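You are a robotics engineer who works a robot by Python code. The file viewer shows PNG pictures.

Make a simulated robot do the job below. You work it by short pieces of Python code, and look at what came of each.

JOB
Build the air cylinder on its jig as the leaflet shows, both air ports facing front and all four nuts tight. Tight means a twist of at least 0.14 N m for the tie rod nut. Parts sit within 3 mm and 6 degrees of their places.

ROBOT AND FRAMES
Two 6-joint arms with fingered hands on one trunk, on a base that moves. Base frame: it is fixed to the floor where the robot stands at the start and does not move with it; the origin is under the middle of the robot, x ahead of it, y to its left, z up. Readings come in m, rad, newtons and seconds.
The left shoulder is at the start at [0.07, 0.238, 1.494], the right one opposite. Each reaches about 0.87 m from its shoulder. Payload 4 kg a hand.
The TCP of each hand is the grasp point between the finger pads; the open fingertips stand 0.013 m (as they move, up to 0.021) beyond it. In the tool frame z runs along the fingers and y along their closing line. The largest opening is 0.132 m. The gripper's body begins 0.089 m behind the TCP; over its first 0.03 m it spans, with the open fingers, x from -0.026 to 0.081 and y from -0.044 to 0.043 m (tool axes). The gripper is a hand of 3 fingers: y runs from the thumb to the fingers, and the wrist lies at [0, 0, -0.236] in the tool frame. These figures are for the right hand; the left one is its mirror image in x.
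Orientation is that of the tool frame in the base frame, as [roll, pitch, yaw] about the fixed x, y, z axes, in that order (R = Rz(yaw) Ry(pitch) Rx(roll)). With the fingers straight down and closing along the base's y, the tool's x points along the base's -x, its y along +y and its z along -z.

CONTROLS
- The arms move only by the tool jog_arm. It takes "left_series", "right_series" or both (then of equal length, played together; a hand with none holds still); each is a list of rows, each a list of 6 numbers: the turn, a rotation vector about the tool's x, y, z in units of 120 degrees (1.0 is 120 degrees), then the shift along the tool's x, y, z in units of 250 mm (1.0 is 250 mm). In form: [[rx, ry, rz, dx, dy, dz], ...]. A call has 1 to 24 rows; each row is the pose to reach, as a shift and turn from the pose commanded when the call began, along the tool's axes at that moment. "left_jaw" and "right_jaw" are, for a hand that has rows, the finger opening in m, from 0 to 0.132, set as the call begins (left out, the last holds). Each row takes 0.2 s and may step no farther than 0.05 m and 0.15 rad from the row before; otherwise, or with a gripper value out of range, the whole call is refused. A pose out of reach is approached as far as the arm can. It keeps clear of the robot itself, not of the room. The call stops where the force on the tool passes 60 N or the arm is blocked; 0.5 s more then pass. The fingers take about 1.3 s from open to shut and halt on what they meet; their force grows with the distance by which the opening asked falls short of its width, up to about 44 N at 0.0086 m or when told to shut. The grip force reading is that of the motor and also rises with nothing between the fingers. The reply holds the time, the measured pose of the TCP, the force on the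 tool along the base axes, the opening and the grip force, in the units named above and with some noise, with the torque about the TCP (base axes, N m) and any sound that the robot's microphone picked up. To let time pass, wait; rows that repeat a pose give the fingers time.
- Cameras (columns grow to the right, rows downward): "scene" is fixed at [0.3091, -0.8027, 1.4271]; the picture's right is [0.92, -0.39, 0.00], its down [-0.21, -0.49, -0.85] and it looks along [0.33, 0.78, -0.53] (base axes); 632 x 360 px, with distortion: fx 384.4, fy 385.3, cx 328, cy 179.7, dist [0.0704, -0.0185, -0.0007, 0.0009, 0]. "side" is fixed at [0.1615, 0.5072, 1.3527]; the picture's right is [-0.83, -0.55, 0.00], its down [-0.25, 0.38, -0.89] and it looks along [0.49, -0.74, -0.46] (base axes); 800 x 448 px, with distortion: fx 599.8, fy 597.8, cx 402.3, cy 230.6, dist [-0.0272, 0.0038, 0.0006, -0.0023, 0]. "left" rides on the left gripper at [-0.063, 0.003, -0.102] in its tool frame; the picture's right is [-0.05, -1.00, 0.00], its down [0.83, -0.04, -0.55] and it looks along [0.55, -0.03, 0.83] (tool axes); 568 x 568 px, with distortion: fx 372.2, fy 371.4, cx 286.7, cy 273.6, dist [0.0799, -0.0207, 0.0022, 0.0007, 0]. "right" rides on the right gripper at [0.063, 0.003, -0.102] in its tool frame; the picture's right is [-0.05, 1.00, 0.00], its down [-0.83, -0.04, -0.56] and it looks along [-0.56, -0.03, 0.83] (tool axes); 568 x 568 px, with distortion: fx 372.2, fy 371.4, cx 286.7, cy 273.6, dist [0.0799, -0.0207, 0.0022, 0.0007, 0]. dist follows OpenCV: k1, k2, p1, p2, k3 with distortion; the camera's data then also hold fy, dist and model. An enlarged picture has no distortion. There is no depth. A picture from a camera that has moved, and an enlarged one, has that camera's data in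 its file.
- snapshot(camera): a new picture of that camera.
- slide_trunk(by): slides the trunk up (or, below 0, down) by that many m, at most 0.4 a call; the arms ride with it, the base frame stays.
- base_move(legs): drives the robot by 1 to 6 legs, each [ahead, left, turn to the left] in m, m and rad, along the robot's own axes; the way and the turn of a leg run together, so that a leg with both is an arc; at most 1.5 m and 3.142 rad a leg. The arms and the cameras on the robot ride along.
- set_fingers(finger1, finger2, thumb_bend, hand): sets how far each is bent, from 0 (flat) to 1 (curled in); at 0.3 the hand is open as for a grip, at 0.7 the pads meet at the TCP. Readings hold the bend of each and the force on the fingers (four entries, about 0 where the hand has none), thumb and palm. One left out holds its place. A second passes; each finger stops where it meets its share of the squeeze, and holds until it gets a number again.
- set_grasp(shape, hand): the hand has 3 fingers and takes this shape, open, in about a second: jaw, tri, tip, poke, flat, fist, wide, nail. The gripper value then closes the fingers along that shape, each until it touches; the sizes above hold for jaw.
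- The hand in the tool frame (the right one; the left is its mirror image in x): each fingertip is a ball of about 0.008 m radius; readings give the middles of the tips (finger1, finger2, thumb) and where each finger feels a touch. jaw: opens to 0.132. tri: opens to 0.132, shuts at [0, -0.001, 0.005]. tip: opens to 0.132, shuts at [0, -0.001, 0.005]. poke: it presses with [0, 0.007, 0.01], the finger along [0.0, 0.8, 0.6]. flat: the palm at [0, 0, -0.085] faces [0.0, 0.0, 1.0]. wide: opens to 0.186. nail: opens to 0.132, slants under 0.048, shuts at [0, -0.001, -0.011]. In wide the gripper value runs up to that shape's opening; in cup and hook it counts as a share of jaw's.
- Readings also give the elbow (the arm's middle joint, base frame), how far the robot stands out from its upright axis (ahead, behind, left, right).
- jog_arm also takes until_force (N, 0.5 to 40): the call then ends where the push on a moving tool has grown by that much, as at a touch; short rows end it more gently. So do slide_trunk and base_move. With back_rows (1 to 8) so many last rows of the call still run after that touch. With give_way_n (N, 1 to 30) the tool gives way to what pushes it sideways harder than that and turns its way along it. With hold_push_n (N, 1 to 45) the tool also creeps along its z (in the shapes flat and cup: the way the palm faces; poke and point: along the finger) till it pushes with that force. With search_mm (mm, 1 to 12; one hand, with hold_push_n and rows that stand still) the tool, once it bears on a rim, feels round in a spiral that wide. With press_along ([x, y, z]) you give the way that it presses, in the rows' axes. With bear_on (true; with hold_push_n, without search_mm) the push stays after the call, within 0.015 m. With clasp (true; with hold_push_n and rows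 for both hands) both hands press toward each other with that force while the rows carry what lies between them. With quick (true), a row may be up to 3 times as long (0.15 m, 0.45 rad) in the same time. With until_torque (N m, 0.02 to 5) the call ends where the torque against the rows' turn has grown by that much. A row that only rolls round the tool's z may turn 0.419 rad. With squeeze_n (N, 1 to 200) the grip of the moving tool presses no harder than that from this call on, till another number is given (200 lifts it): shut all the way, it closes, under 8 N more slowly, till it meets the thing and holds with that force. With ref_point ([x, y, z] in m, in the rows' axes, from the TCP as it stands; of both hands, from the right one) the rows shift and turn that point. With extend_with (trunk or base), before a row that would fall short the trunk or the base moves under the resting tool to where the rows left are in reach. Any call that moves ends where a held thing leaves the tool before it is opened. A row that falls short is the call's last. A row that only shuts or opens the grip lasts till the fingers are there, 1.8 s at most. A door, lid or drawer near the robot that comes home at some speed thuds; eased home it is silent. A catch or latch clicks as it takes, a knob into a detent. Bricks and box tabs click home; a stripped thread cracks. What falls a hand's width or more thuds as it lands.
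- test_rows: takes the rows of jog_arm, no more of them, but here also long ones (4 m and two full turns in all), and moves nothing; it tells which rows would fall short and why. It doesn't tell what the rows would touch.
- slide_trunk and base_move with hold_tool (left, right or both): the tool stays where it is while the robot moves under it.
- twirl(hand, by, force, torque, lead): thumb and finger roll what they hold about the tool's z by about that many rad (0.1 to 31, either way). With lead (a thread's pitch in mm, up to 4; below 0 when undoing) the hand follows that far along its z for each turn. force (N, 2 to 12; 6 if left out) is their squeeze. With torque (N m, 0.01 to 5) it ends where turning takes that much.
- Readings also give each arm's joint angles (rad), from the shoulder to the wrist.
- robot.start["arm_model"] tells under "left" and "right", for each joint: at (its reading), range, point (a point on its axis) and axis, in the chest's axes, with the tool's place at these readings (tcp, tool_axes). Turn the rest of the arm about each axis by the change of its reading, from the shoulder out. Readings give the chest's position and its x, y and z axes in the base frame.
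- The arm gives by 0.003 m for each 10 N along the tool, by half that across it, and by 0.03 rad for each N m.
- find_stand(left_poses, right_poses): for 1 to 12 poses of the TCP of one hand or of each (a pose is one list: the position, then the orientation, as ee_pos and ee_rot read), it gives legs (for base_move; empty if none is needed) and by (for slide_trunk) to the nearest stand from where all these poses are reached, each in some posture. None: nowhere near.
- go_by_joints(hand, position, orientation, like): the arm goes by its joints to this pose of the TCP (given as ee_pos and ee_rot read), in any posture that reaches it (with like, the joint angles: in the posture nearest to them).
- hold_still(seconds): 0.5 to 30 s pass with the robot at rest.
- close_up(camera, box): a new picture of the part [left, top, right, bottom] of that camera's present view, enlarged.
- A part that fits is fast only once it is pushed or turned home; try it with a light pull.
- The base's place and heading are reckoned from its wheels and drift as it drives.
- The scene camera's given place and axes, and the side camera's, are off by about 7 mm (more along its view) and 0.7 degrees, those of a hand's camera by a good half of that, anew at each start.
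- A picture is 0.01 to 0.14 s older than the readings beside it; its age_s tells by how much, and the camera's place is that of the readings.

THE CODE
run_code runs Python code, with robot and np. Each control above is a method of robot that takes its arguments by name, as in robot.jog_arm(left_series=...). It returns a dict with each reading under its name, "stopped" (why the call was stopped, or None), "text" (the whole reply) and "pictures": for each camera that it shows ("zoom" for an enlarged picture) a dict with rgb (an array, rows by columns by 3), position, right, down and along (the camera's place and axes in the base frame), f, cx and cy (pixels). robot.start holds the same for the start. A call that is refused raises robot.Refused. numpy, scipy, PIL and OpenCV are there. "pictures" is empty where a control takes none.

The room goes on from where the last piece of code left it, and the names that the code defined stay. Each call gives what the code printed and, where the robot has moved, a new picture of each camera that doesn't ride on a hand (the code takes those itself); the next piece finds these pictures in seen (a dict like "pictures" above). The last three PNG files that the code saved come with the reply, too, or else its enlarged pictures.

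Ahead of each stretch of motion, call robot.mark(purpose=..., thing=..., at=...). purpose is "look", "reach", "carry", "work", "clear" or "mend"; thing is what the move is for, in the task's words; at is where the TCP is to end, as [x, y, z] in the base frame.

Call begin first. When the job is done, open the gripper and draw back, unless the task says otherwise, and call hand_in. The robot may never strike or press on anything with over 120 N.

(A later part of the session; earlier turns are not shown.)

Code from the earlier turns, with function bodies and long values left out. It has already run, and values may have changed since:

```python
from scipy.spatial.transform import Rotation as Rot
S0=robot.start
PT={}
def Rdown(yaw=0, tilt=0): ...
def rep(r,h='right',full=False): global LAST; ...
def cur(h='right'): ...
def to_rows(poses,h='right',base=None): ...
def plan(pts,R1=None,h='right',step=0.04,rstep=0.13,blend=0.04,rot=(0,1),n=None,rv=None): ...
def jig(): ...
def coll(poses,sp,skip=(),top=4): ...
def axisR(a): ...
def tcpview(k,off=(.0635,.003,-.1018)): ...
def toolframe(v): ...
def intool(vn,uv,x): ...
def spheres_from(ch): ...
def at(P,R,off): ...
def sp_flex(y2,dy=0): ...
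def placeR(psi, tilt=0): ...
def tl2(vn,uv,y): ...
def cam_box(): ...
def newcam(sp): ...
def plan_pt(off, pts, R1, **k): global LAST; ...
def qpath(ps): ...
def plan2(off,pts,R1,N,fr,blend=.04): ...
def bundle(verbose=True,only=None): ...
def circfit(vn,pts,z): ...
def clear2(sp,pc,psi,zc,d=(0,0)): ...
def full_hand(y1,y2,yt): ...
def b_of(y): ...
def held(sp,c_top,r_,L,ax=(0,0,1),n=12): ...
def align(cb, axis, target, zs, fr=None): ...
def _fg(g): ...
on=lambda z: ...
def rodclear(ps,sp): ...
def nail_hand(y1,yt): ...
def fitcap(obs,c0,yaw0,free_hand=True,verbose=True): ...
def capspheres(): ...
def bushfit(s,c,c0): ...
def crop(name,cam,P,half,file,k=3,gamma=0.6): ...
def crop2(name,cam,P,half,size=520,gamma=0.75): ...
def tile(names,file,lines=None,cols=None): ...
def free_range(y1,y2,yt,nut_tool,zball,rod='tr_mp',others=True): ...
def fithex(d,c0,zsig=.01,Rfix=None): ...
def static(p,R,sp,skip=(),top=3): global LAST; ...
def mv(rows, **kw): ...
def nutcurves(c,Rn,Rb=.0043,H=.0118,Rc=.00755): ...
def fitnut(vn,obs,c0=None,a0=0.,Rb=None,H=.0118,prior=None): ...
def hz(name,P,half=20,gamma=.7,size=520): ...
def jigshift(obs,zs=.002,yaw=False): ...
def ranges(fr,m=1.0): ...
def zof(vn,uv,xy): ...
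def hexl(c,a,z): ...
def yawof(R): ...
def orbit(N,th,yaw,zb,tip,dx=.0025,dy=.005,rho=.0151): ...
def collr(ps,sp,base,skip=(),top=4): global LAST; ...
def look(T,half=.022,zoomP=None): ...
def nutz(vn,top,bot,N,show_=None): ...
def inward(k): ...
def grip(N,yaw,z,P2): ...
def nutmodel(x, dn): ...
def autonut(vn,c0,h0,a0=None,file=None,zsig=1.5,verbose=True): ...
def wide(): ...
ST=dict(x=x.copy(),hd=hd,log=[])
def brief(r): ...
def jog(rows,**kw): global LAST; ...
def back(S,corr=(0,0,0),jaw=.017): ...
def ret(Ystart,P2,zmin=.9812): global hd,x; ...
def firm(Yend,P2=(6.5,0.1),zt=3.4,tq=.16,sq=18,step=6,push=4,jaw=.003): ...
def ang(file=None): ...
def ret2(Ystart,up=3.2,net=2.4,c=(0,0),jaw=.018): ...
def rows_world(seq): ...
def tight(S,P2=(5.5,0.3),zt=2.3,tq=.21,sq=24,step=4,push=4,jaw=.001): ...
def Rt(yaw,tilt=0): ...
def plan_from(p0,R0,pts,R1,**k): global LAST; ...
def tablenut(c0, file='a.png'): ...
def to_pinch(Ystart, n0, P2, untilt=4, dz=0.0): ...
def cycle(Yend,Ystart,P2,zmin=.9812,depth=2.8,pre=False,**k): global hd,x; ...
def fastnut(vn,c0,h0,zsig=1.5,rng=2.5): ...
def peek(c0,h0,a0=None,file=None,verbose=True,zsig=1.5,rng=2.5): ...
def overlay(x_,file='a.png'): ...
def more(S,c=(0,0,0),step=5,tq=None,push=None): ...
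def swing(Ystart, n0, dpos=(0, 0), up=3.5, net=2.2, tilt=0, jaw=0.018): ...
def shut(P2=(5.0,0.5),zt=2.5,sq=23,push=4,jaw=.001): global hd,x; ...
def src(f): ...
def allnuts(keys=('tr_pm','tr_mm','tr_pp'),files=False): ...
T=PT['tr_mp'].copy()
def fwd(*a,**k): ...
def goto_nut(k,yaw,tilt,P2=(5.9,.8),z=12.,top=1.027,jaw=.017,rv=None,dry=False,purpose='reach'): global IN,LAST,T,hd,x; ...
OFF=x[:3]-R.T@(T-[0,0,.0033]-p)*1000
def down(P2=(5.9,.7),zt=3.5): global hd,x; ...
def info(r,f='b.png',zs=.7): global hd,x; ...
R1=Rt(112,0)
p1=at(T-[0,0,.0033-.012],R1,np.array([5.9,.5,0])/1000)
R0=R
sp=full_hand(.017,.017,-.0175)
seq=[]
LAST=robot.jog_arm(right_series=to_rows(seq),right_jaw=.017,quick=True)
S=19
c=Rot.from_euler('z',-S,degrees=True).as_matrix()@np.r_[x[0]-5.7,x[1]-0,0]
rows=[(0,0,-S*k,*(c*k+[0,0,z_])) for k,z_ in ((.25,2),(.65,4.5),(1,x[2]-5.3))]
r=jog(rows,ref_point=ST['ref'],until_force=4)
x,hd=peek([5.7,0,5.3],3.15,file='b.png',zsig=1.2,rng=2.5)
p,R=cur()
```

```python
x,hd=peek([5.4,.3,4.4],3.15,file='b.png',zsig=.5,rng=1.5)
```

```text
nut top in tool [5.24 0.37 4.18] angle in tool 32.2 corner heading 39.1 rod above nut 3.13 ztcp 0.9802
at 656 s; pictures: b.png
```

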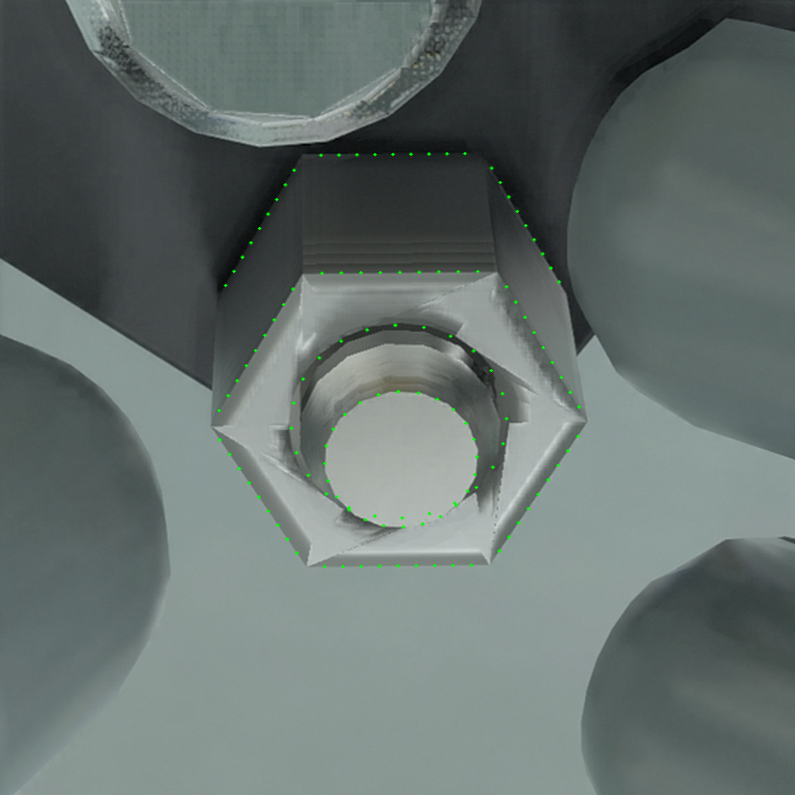

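```python
shut(P2=(5.5,0.5),zt=2.4,sq=22,push=4); r=LAST; print(r['right_ft_torque'],r['right_fingertips']); p,R=cur(); print((R.T@(T-[0,0,.0033]-p)*1000).round(1))
```

```text
t 657.5 yaw 131.2 F [2.7 4.4 4.1] Tnut -0.026 ff [13.2, 0.1, 21.5] tips y [11.5, -7.1, -3.5] stop  
   touch [[0.0098, 0.0087, 0.0068], None, [0.0032, -0.0018, 0.0041]] 22.1
nut top in tool [8.15 1.87 1.8 ] angle in tool 42.4 corner heading 28.8 rod above nut 2.45 ztcp 0.9786
[0.04, -0.03, 0.0] [[0.012, 0.0115, 0.0052], [-0.0119, -0.0071, -0.0016], [0.0, -0.0035, 0.0007]]
[6.4 2.9 3.8]
at 658 s; pictures: scene, side, b.png
```

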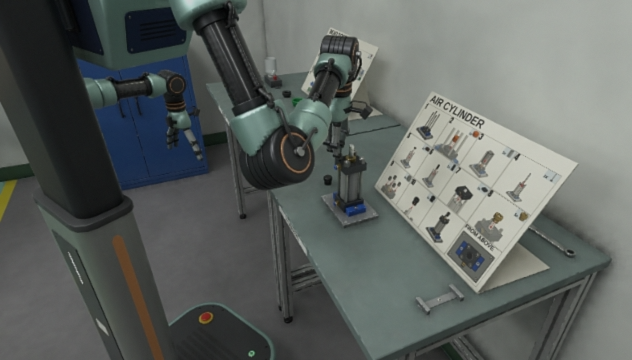

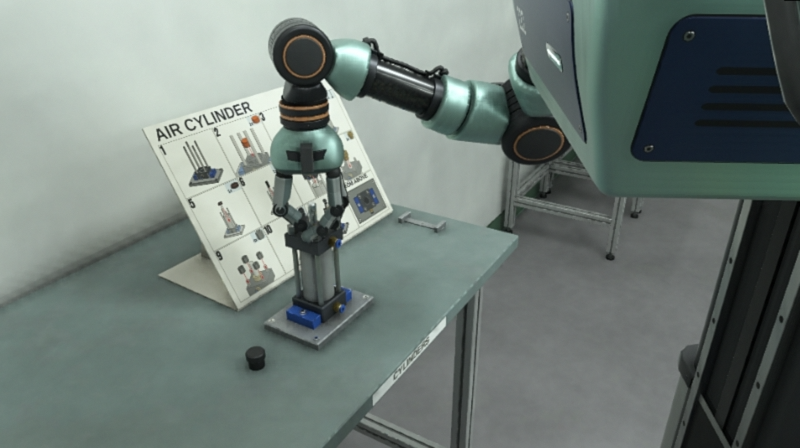

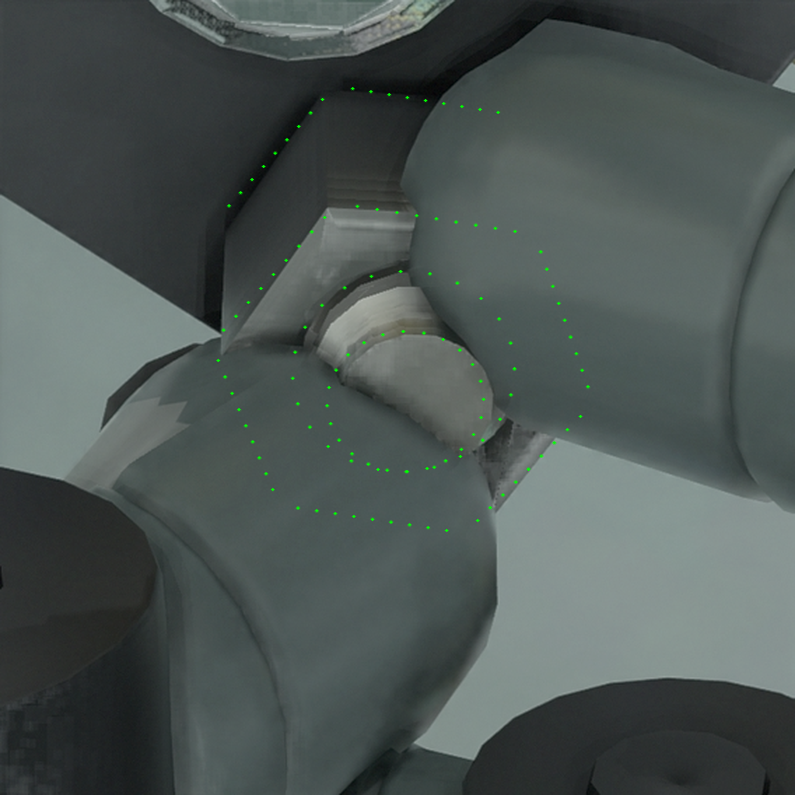

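```python
x=np.array([7.2,2.1,3.2,39,3.2]); ST['ref']=[.007,.0015,.005]
r=jog(rows_world([(a_,0,(0,0,.3)) for a_ in (6,13,20,27,34)]),ref_point=ST['ref'],until_torque=.2); info(r)
```

```text
t 659.2 yaw 97.5 F [4.3 2.9 4.2] Tnut 0.011 ff [13.4, 0.0, 20.7] tips y [11.5, -9.7, -3.5] stop  
   touch [[0.0098, 0.0084, 0.0062], None, [0.0032, -0.0018, 0.0073]] T [0.01, -0.06, 0.04] gf 22.3 tips z [5.2, -1.5, 0.7]
nut top in tool [7.09 2.66 3.42] angle in tool 24.2 corner heading 13.2 rod above nut 3.34 ztcp 0.9793
   by readings [7.  3.8 4.2]
at 659 s; pictures: scene, side, b.png
```

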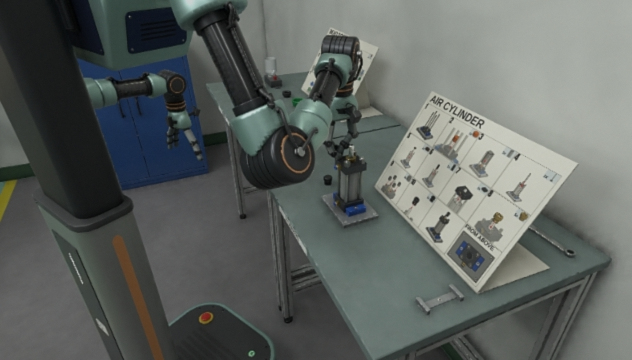

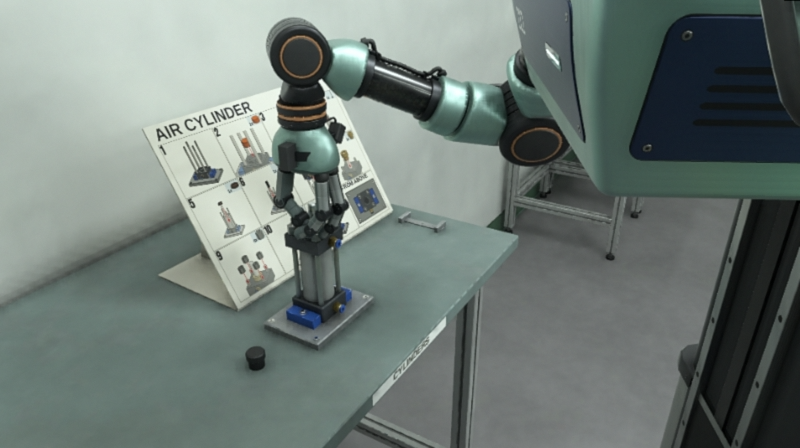

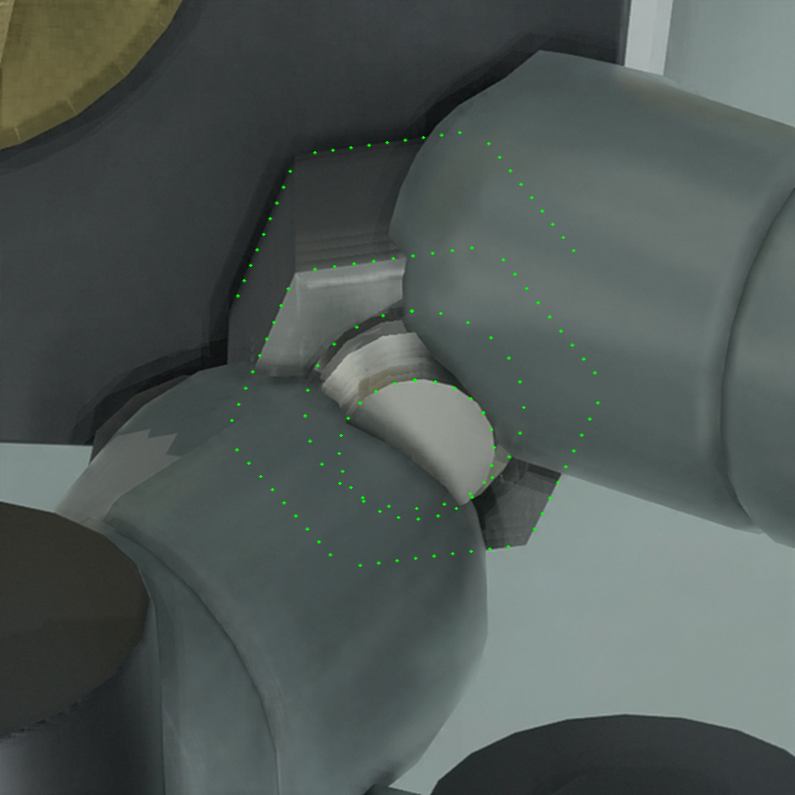

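```python
r=jog(rows_world([(a_,0,(0,0,.2)) for a_ in (5,11,16)]),ref_point=ST['ref'],until_torque=.2); info(r)
```

```text
t 660.2 yaw 81.8 F [3.6 4.  5.8] Tnut 0.216 ff [25.5, 0.0, 29.1] tips y [11.5, -10.3, -3.5] stop  
   touch [[0.0089, 0.0102, 0.0109], None, [0.0039, -0.0028, 0.0082]] T [0.0, -0.08, 0.23] gf 21.8 tips z [5.2, -2.3, 0.7]
nut top in tool [6.9  2.78 3.5 ] angle in tool 22.3 corner heading 59.5 rod above nut 3.44 ztcp 0.9793
   by readings [6.6 5.  3. ]
at 660 s; pictures: scene, side, b.png
```

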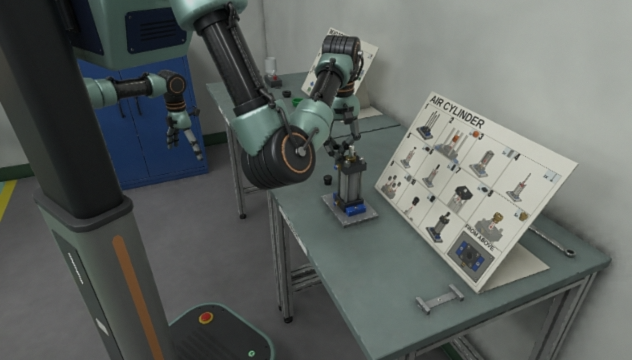

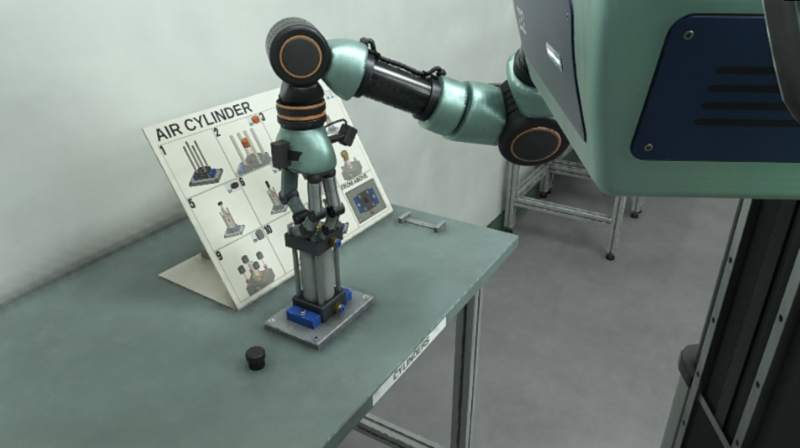

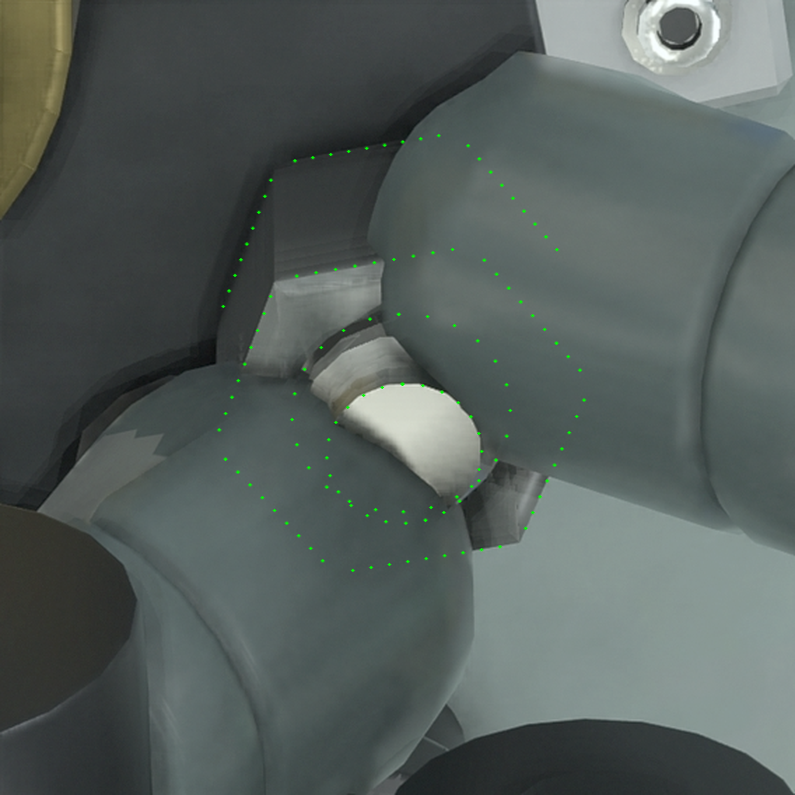

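```python
LAST=robot.hold_still(seconds=.5); info(LAST); print(LAST.get('right_mean force'))
```

```text
t 660.7 yaw 81.7 F [5.  1.9 4.9] Tnut 0.151 ff [24.5, 0.1, 28.3] tips y [10.8, -10.3, -3.5] stop  
   touch [[0.0088, 0.01, 0.0098], None, [0.0035, -0.0028, 0.0081]] T [0.01, -0.07, 0.18] gf 22.1 tips z [4.5, -2.3, 0.7]
nut top in tool [6.87 2.79 3.58] angle in tool 21.8 corner heading 59.8 rod above nut 3.4 ztcp 0.9794
   by readings [6.7 4.9 3. ]
[4.35, 1.97, 4.8]
at 661 s; pictures: scene, side, b.png
```

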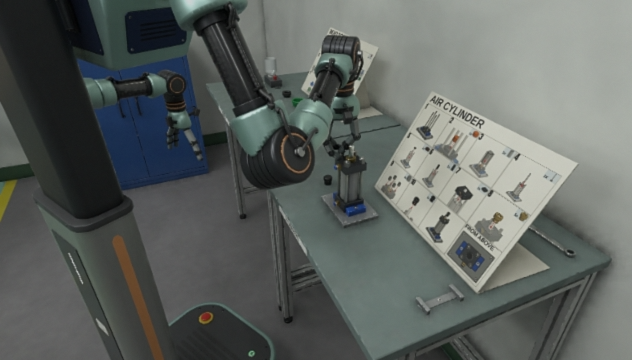

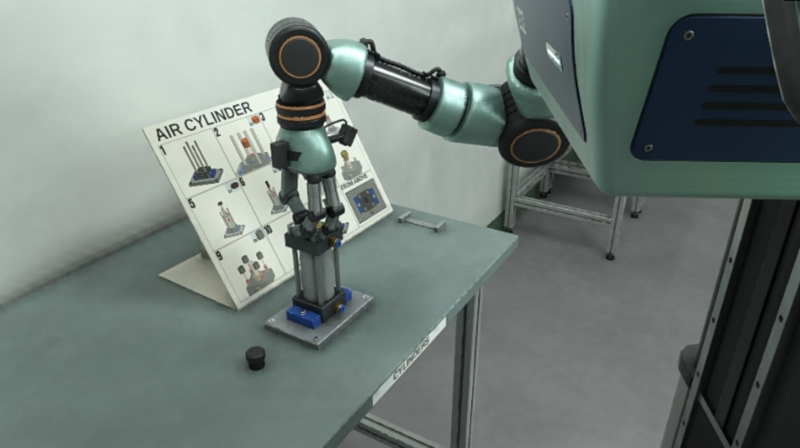

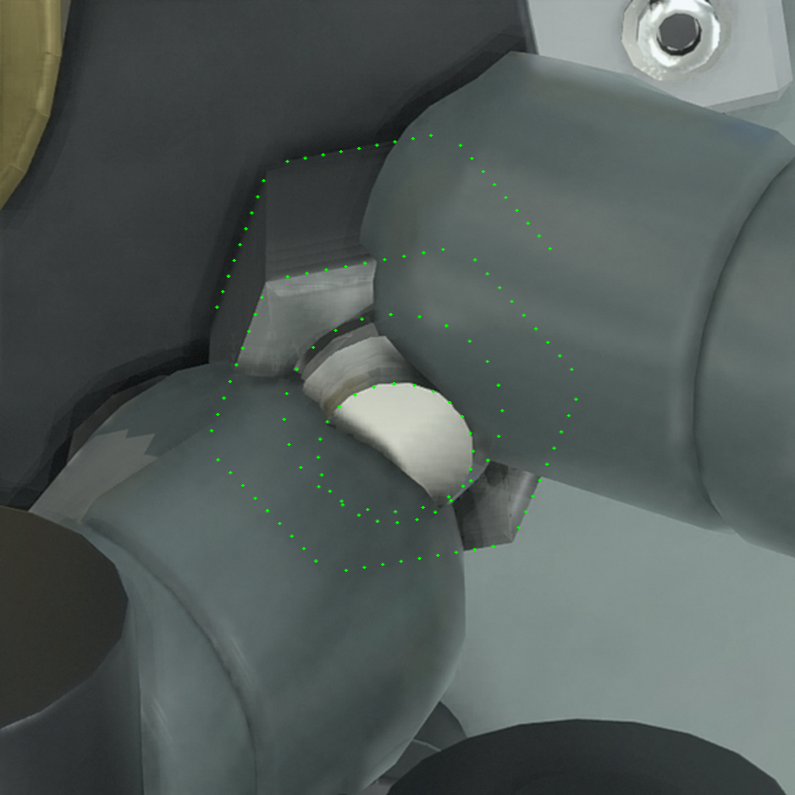

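```python
r=robot.hold_still(seconds=1.0); LAST=r
print(r['text']); info(r)
```

```text
clock: 661.7
left_ee_pos: [0.3156, 0.4985, 0.8002]
left_ee_rot: [3.141, -0.002, -2.609]
left_force: [0.3, 0.2, 0.5]
left_mean force: [0.22, 0.09, -0.06]
left_ft_torque: [0.01, 0.03, 0.01]
left_opening: 0.1321
left_grasp_force: 0.0
left_shape: jaw
left_bend: [0.3, 0.3, 0.3]
left_finger forces: [0.1, 0.0, 0.0, 0.0, 0.0, 0.0]
left_fingertips: [[-0.012, 0.074, 0.0052], [0.0118, 0.0739, 0.0054], [-0.0001, -0.0751, 0.0041]]
left_joint angles: [-0.307, 0.271, 0.0, 1.803, 0.258, -1.489, 1.634]
left_elbow: [0.0419, 0.3472, 1.0929]
right_ee_pos: [0.6641, -0.023, 0.979]
right_ee_rot: [-3.13, 0.0, -1.717]
right_force: [4.1, 1.4, 5.4]
right_mean force: [4.53, 1.53, 5.25]
right_ft_torque: [-0.01, -0.09, 0.16]
right_opening: 0.0
right_grasp_force: 21.9
right_shape: tip
right_bend: [0.69, 0.78, 0.73]
right_finger forces: [22.1, 0.0, 0.0, 0.1, 26.6, 0.0]
right_fingertips: [[0.0125, 0.0108, 0.0045], [-0.0119, -0.0103, -0.0023], [0.0, -0.0035, 0.0007]]
right_touch: [[0.0085, 0.0109, 0.0089], -, [0.0028, -0.0028, 0.008]]
right_joint angles: [-0.141, 0.497, 0.0, 2.21, 0.531, -1.979, -2.152]
right_elbow: [0.4496, -0.2383, 1.1097]
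trunk travel left (down, up): [-0.839, 0.101]
robot x, y, heading: [0.2032, 0.0697, 0.532]
stands out: [0.406, 0.261, 0.395, 0.462]
chest position: [0.2018, 0.0701, 1.3949]
chest axes: [[0.8622, 0.5066, -0.0016], [-0.5066, 0.8622, 0.0], [0.0014, 0.0009, 1.0]]
  t 661.7 yaw 81.6 F [4.1 1.4 5.4] Tnut 0.136 ff [22.1, 0.0, 26.6] tips y [10.8, -10.3, -3.5] stop  
   touch [[0.0085, 0.0109, 0.0089], None, [0.0028, -0.0028, 0.008]] T [-0.01, -0.09, 0.16] gf 21.9 tips z [4.5, -2.3, 0.7]
nut top in tool [6.94 2.78 3.42] angle in tool 22.0 corner heading 59.6 rod above nut 3.4 ztcp 0.9792
   by readings [6.7 4.9 3. ]
at 662 s; pictures: scene, side, b.png
```

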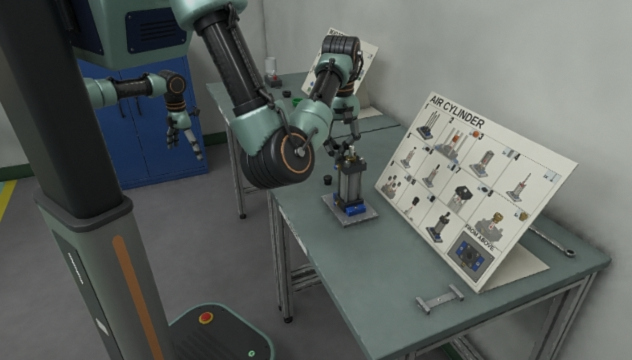

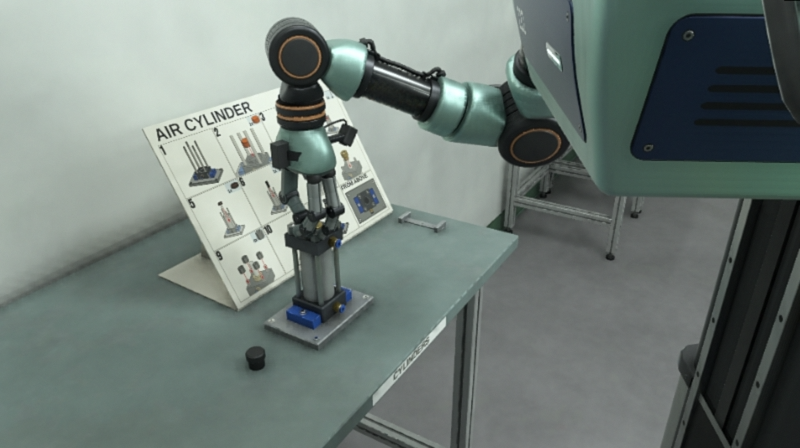

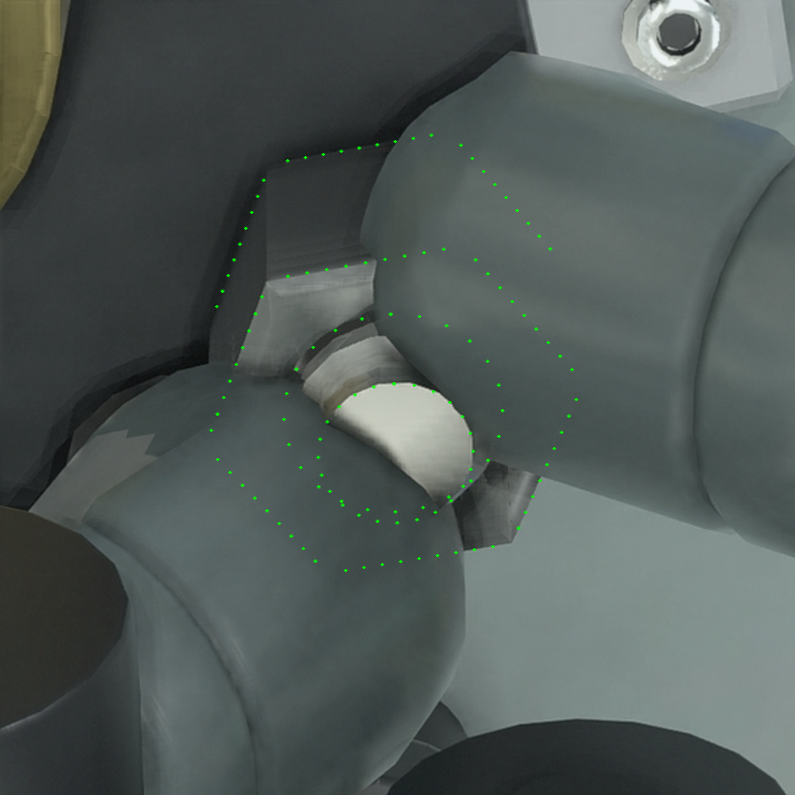

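```python
robot.mark(purpose='work',thing='tie rod nut',at=[0.664,-0.023,0.979])
r=jog(rows_world([(a,0,(0,0,.1)) for a in (2,4.5,4.5)]),ref_point=ST['ref'],until_torque=.09)
info(r)
```

```text
t 662.7 yaw 77.3 F [2.5 2.5 4.8] Tnut 0.201 ff [25.2, 0.1, 28.2] tips y [10.8, -10.3, -3.5] stop  
   touch [[0.0087, 0.0099, 0.0102], None, [0.0032, -0.0025, 0.008]] T [-0.03, -0.06, 0.21] gf 22.1 tips z [4.5, -2.3, 0.7]
nut top in tool [6.85 2.76 3.5 ] angle in tool 20.6 corner heading 56.6 rod above nut 3.36 ztcp 0.9793
   by readings [6.6 4.9 3.1]
at 663 s; pictures: scene, side, b.png
```

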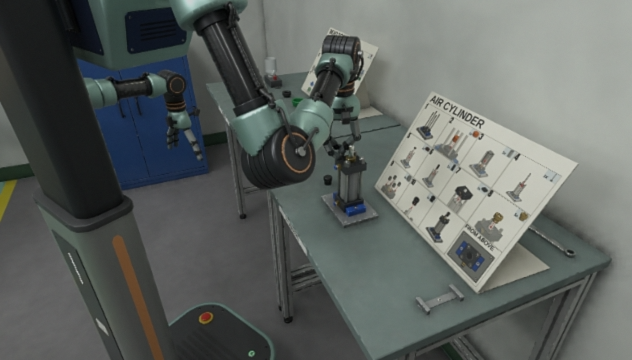

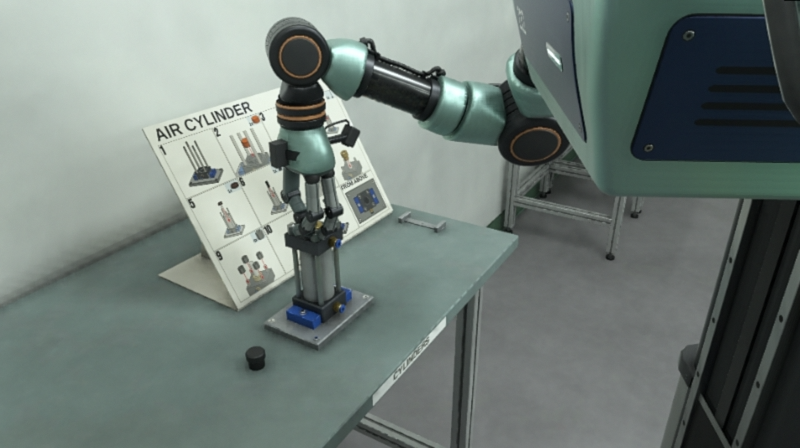

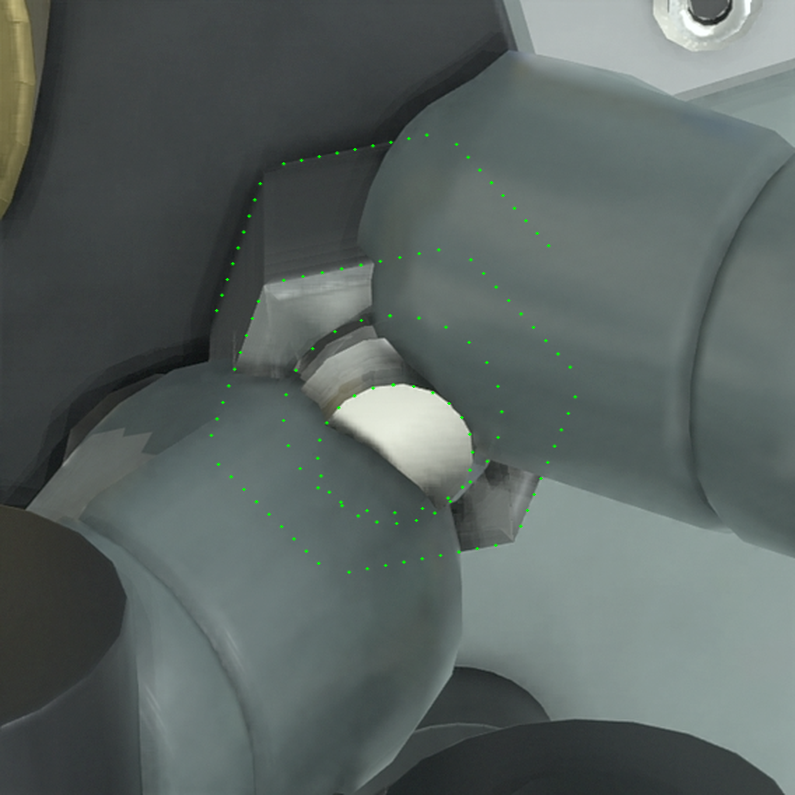

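```python
p,R=cur()
robot.mark(purpose='clear',thing='tie rod nut',at=[float(p[0]),float(p[1]),float(p[2]+.1)])
r=jog(rows_world([(-1,0,(0,0,-.5)),(-3,0,(0,0,-1.5)),(-5,0,(0,0,-4)),(-9,0,(0,0,-7))]),jaw=.017,squeeze_n=14,ref_point=ST['ref'])
x[2]+=7; brief(r); print(r['right_touch'] if 'right_touch' in r else None)
x,hd=peek(x[:3]-[0,1.5,0],3.3,file='b.png',zsig=1.5,rng=3)
```

```text
t 664.8 yaw 85.7 F [1.2 0.3 0.4] Tnut -0.008 ff [0.0, 0.0, 0.0] tips y [16.5, 13.9, -17.5] stop  
None
nut top in tool [ 3.29 -0.16 12.52] angle in tool 28.0 corner heading 57.8 rod above nut 4.2 ztcp 0.9875
at 665 s; pictures: scene, side, b.png
```

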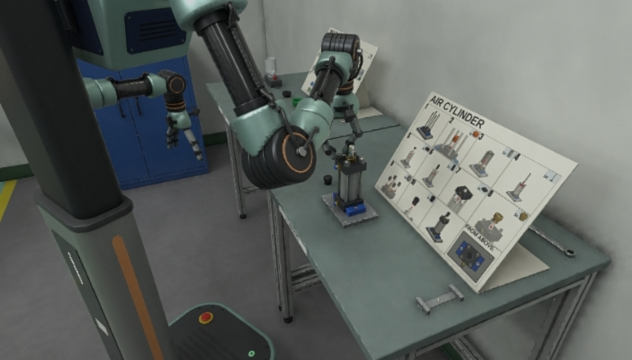

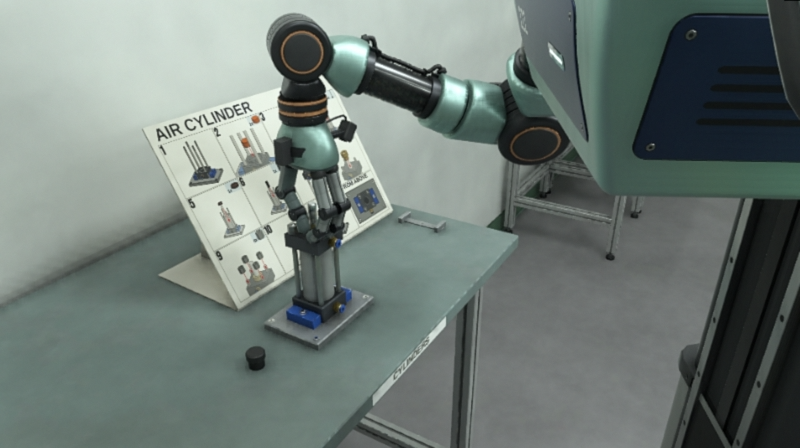

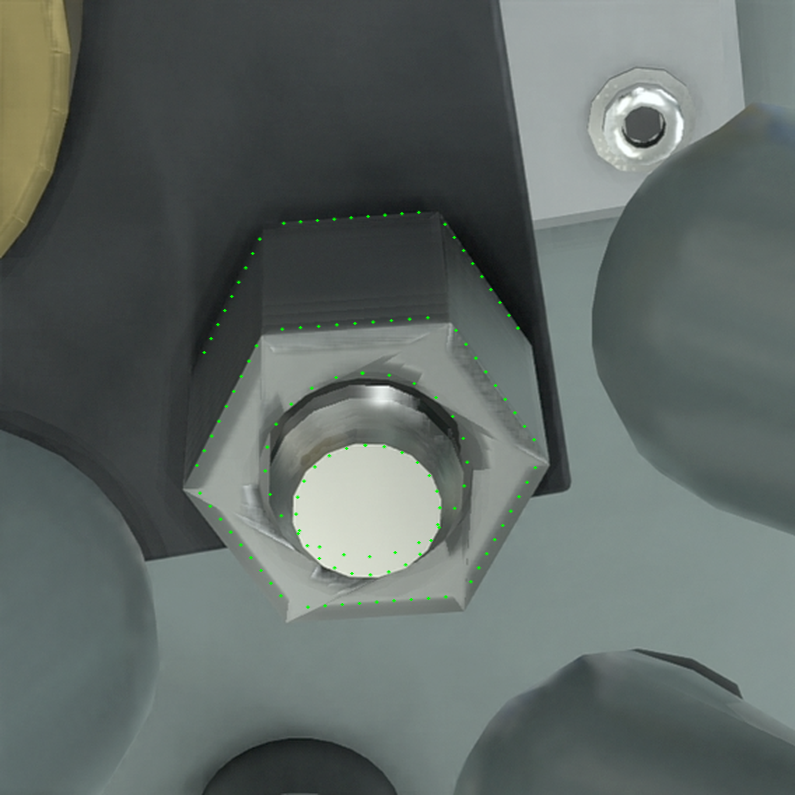

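```python
for i in range(2):
    x,hd=peek([3.3,-.1,11.6],3.3,file='b.png',zsig=1.5,rng=3)
    x,hd=peek(x[:3],3.3,file='b.png',zsig=1.5,rng=1.5)
    if i==0:
        LAST=robot.hold_still(seconds=4.0); brief(LAST)
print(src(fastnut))
```

```text
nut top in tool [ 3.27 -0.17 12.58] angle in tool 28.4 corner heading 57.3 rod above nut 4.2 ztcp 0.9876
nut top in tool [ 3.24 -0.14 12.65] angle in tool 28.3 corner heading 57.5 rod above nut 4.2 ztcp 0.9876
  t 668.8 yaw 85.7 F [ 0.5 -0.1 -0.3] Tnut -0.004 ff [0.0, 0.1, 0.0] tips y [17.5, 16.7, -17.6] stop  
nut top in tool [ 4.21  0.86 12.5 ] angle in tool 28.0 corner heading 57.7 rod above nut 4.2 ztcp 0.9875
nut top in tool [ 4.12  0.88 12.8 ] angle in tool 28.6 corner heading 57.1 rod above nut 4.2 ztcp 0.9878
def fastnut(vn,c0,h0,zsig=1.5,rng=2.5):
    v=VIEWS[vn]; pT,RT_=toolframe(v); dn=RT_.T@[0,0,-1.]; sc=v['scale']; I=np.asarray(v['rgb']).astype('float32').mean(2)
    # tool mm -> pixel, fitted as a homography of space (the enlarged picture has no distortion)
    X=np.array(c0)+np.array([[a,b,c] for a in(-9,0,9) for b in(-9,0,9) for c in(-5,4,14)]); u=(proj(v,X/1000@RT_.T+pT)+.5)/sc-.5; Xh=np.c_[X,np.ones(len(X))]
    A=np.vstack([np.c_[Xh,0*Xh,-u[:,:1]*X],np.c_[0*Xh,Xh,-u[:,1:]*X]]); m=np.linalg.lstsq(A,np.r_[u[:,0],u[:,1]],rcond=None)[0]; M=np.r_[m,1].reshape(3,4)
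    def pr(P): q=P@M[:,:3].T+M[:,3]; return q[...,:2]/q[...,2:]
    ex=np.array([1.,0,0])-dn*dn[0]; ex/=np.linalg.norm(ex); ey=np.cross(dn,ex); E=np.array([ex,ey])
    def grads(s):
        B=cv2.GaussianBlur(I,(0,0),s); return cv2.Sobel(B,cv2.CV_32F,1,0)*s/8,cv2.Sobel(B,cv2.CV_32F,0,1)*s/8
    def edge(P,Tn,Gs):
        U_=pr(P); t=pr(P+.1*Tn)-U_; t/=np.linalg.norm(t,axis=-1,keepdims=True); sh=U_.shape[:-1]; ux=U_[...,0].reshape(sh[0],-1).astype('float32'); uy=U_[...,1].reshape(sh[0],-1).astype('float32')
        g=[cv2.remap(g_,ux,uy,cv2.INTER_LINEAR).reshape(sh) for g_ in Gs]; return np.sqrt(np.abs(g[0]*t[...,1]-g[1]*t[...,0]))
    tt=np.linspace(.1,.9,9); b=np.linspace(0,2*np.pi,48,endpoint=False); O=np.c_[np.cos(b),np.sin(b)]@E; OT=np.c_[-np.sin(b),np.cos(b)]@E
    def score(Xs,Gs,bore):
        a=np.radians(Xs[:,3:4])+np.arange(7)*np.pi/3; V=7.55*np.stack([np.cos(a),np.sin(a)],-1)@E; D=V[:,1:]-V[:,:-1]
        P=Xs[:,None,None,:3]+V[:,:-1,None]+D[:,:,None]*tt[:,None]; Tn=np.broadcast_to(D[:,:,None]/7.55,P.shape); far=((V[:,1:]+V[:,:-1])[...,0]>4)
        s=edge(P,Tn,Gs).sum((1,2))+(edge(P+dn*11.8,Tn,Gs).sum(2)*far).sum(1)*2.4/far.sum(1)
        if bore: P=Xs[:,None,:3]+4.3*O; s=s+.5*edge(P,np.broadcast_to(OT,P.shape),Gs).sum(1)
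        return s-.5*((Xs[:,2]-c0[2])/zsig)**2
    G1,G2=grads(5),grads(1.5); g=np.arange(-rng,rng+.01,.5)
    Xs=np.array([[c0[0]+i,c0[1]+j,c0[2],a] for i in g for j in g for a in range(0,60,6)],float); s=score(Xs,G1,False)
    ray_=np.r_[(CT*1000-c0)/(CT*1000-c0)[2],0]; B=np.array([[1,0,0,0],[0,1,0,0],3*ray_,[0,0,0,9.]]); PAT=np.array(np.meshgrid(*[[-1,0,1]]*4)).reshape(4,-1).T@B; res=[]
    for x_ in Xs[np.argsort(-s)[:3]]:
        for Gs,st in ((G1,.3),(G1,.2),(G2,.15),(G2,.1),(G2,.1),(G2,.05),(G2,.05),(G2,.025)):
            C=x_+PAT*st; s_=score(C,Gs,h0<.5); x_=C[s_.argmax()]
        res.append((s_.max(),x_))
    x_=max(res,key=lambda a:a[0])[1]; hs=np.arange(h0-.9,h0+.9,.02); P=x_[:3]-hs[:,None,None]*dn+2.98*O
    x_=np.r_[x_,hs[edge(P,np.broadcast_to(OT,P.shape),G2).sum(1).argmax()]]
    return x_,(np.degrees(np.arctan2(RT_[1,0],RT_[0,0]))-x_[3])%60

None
at 669 s; pictures: scene, side, b.png
```

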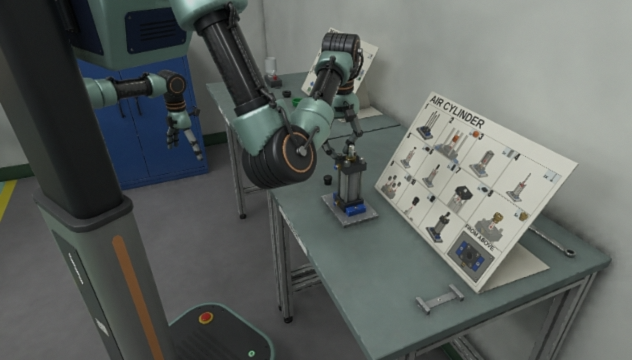

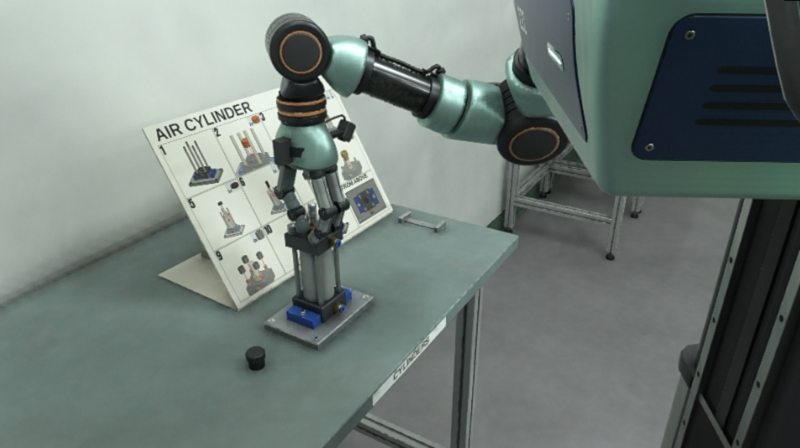

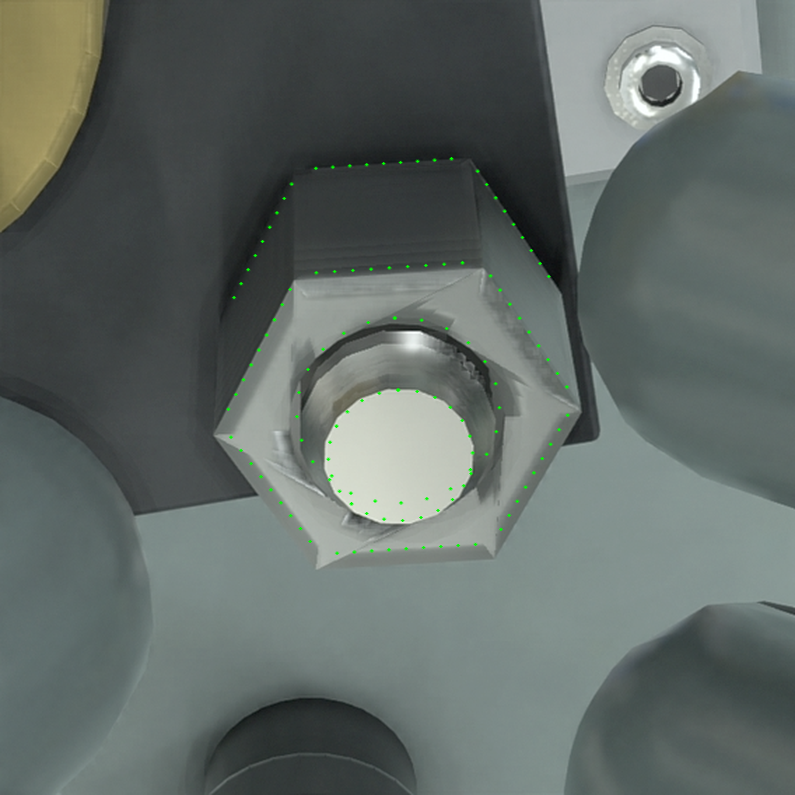

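```python
LAST=robot.slide_trunk(by=0.06); brief(LAST); print(LAST['right_ee_pos'],LAST['right_joint angles'],LAST['chest position'])
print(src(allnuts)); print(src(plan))
```

```text
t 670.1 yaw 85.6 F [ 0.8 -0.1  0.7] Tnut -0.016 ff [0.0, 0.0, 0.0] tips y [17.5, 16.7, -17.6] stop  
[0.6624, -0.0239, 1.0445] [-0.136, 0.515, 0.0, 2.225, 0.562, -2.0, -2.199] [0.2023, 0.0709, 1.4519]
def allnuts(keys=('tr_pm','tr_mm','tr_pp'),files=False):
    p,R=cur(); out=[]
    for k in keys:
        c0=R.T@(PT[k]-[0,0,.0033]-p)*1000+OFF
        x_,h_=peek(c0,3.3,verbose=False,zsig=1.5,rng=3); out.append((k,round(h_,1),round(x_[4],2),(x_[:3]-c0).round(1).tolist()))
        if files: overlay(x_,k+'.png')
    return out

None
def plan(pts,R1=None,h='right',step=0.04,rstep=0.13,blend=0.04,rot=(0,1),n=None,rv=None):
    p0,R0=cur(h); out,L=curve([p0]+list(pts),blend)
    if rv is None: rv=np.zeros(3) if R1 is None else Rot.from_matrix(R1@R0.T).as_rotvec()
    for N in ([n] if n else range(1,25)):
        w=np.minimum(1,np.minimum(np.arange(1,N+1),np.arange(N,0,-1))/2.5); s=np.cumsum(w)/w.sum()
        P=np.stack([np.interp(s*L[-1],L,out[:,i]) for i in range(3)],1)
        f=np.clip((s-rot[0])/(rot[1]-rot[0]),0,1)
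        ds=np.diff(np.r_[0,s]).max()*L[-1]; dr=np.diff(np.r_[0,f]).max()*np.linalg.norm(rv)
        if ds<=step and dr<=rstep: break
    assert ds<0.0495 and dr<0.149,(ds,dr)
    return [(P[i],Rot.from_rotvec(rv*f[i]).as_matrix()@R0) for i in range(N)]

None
at 670 s; pictures: scene, side
```

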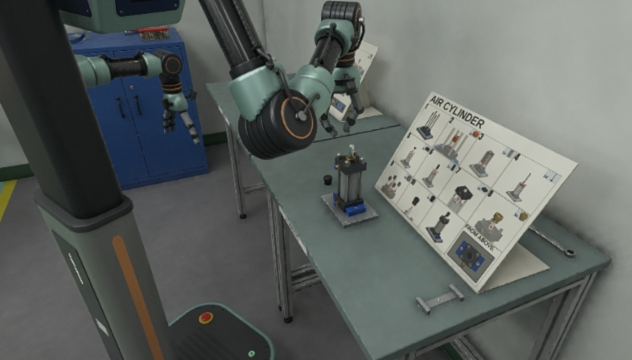

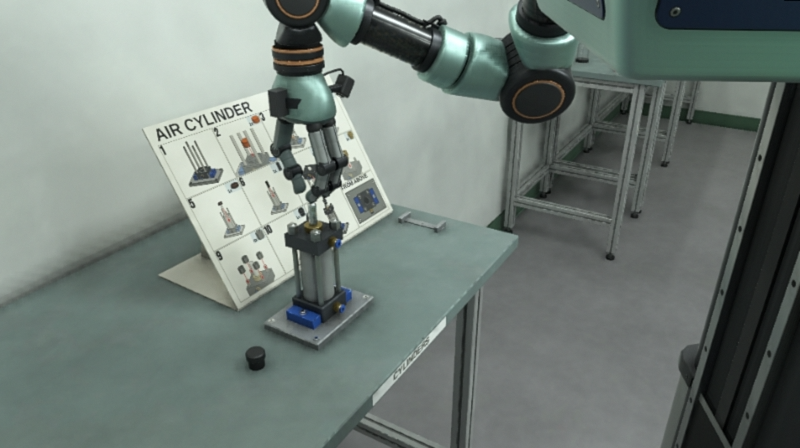

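```python
print(OFF)
p,R=cur()
for k in ('tr_mp','tr_pp','tr_pm','tr_mm'):
    print(k,(R.T@(PT[k]-[0,0,.0033]-p)*1000).round(1))
print(allnuts(('tr_mp','tr_pp','tr_pm','tr_mm'),files=True))
from PIL import Image
ims=[Image.open(k+'.png').resize((500,500)) for k in ('tr_mp','tr_pp','tr_pm','tr_mm')]
W=Image.new('RGB',(1000,1000))
for i,im in enumerate(ims): W.paste(im,((i%2)*500,(i//2)*500))
W.save('all.png')
import os
for k in ('tr_mp','tr_pp','tr_pm','tr_mm'): os.remove(k+'.png')
```

```text
[ 0.3317 -1.1977 -0.225 ]
tr_mp [ 5.2  3.9 68.6]
tr_pp [  0.5 -37.   68.8]
tr_pm [ 41.5 -41.9  68.8]
tr_mm [46.2 -1.  68.6]
[('tr_mp', np.float64(56.2), np.float64(3.26), [-0.5, -2.5, 0.4]), ('tr_pp', np.float64(31.6), np.float64(3.24), [-0.6, -2.6, 0.1]), ('tr_pm', np.float64(0.3), np.float64(3.24), [-0.5, -2.5, 0.1]), ('tr_mm', np.float64(33.0), np.float64(2.92), [-0.5, -2.4, 0.3])]
at 670 s; pictures: all.png
```

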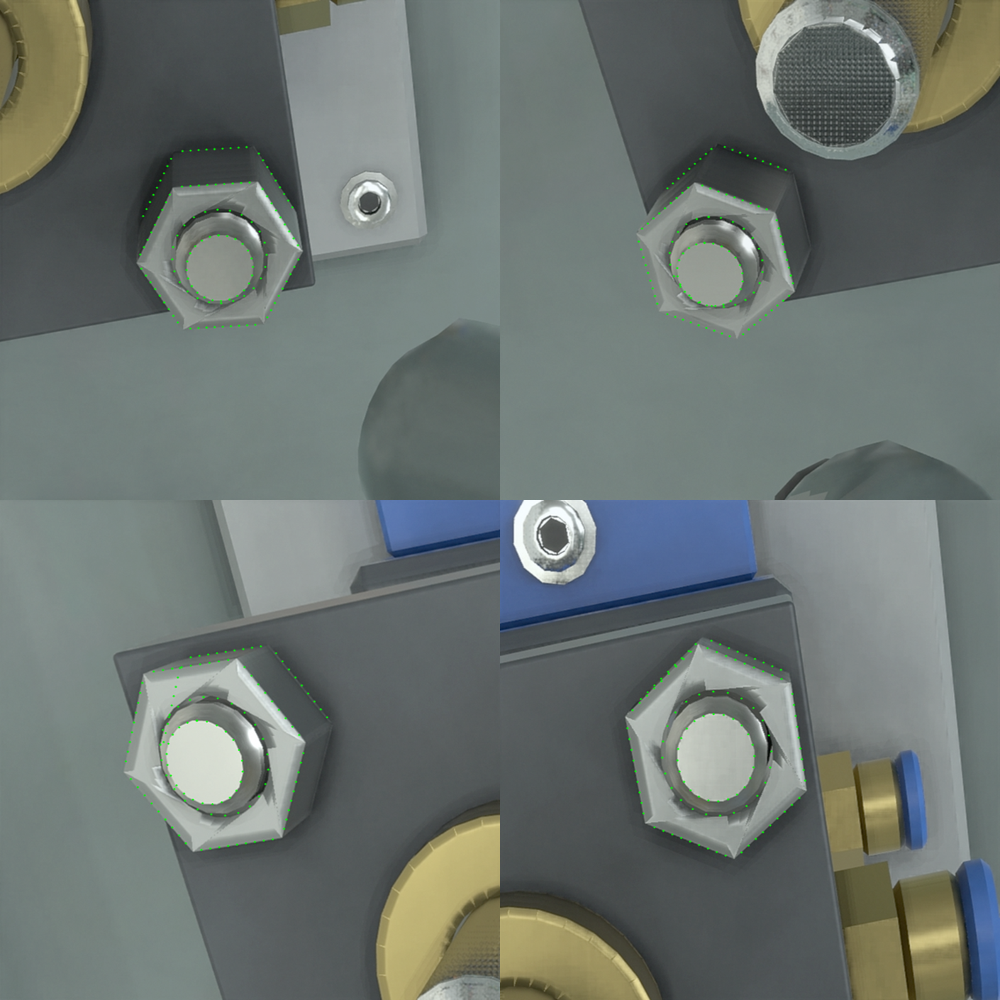

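```python
p,R=cur()
R1=Rt(-25,0); p1=at(PT['tr_pm']-[0,0,.0033-.012],R1,np.r_[5.5,.5,0]/1000)
ps=plan([np.r_[p1[:2],1.034],p1],R1,blend=.018,rot=(0,.7),step=.03,rstep=.14)
print(len(ps)); sp=full_hand(.017,.017,-.0175); coll(ps,sp,top=6); qpath(ps)
print(robot.test_rows(right_series=to_rows(ps))['text'])
print(np.array([q[0] for q in ps]).round(4))
```

```text
22
clearance [('tr_pm', (-3.8, 'f1', 21)), ('nut_pm', (-1.3, 'f1', 21)), ('bushJ', (6.5, 'f1', 21)), ('prodJ', (6.9, 'f1', 18)), ('capJ', (10.6, 'f1', 21)), ('nut_pp', (17.6, 'f1', 21))]
q min [-0.18  0.53  0.    1.98  0.58 -1.99 -2.14  0.  ] max [-0.13  0.78  0.    2.21  0.79 -1.71 -0.28  0.  ] max step [0.   0.03 0.   0.01 0.02 0.02 0.14 0.  ]
every row is in reach
right fingertips at the last pose, as now bent (base frame): [[0.701, -0.051, 0.983], [0.723, -0.062, 0.983], [0.697, -0.088, 0.984]]
[[ 0.6638 -0.0254  1.0442]
 [ 0.6666 -0.0284  1.0435]
 [ 0.67   -0.0322  1.0427]
 [ 0.6735 -0.036   1.0418]
 [ 0.6769 -0.0398  1.041 ]
 [ 0.6804 -0.0435  1.0402]
 [ 0.6839 -0.0473  1.0393]
 [ 0.6873 -0.0511  1.0385]
 [ 0.6908 -0.0549  1.0377]
 [ 0.6942 -0.0586  1.0368]
 [ 0.6976 -0.0623  1.0355]
 [ 0.7007 -0.0657  1.0331]
 [ 0.7033 -0.0685  1.0296]
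 [ 0.7049 -0.0703  1.025 ]
 [ 0.7058 -0.0712  1.02  ]
 [ 0.7059 -0.0714  1.0148]
 [ 0.7059 -0.0714  1.0097]
 [ 0.7059 -0.0714  1.0045]
 [ 0.7059 -0.0714  0.9993]
 [ 0.7059 -0.0714  0.9941]
 [ 0.7059 -0.0714  0.9899]
 [ 0.7059 -0.0714  0.9879]]
at 670 s; pictures: scene, side
```

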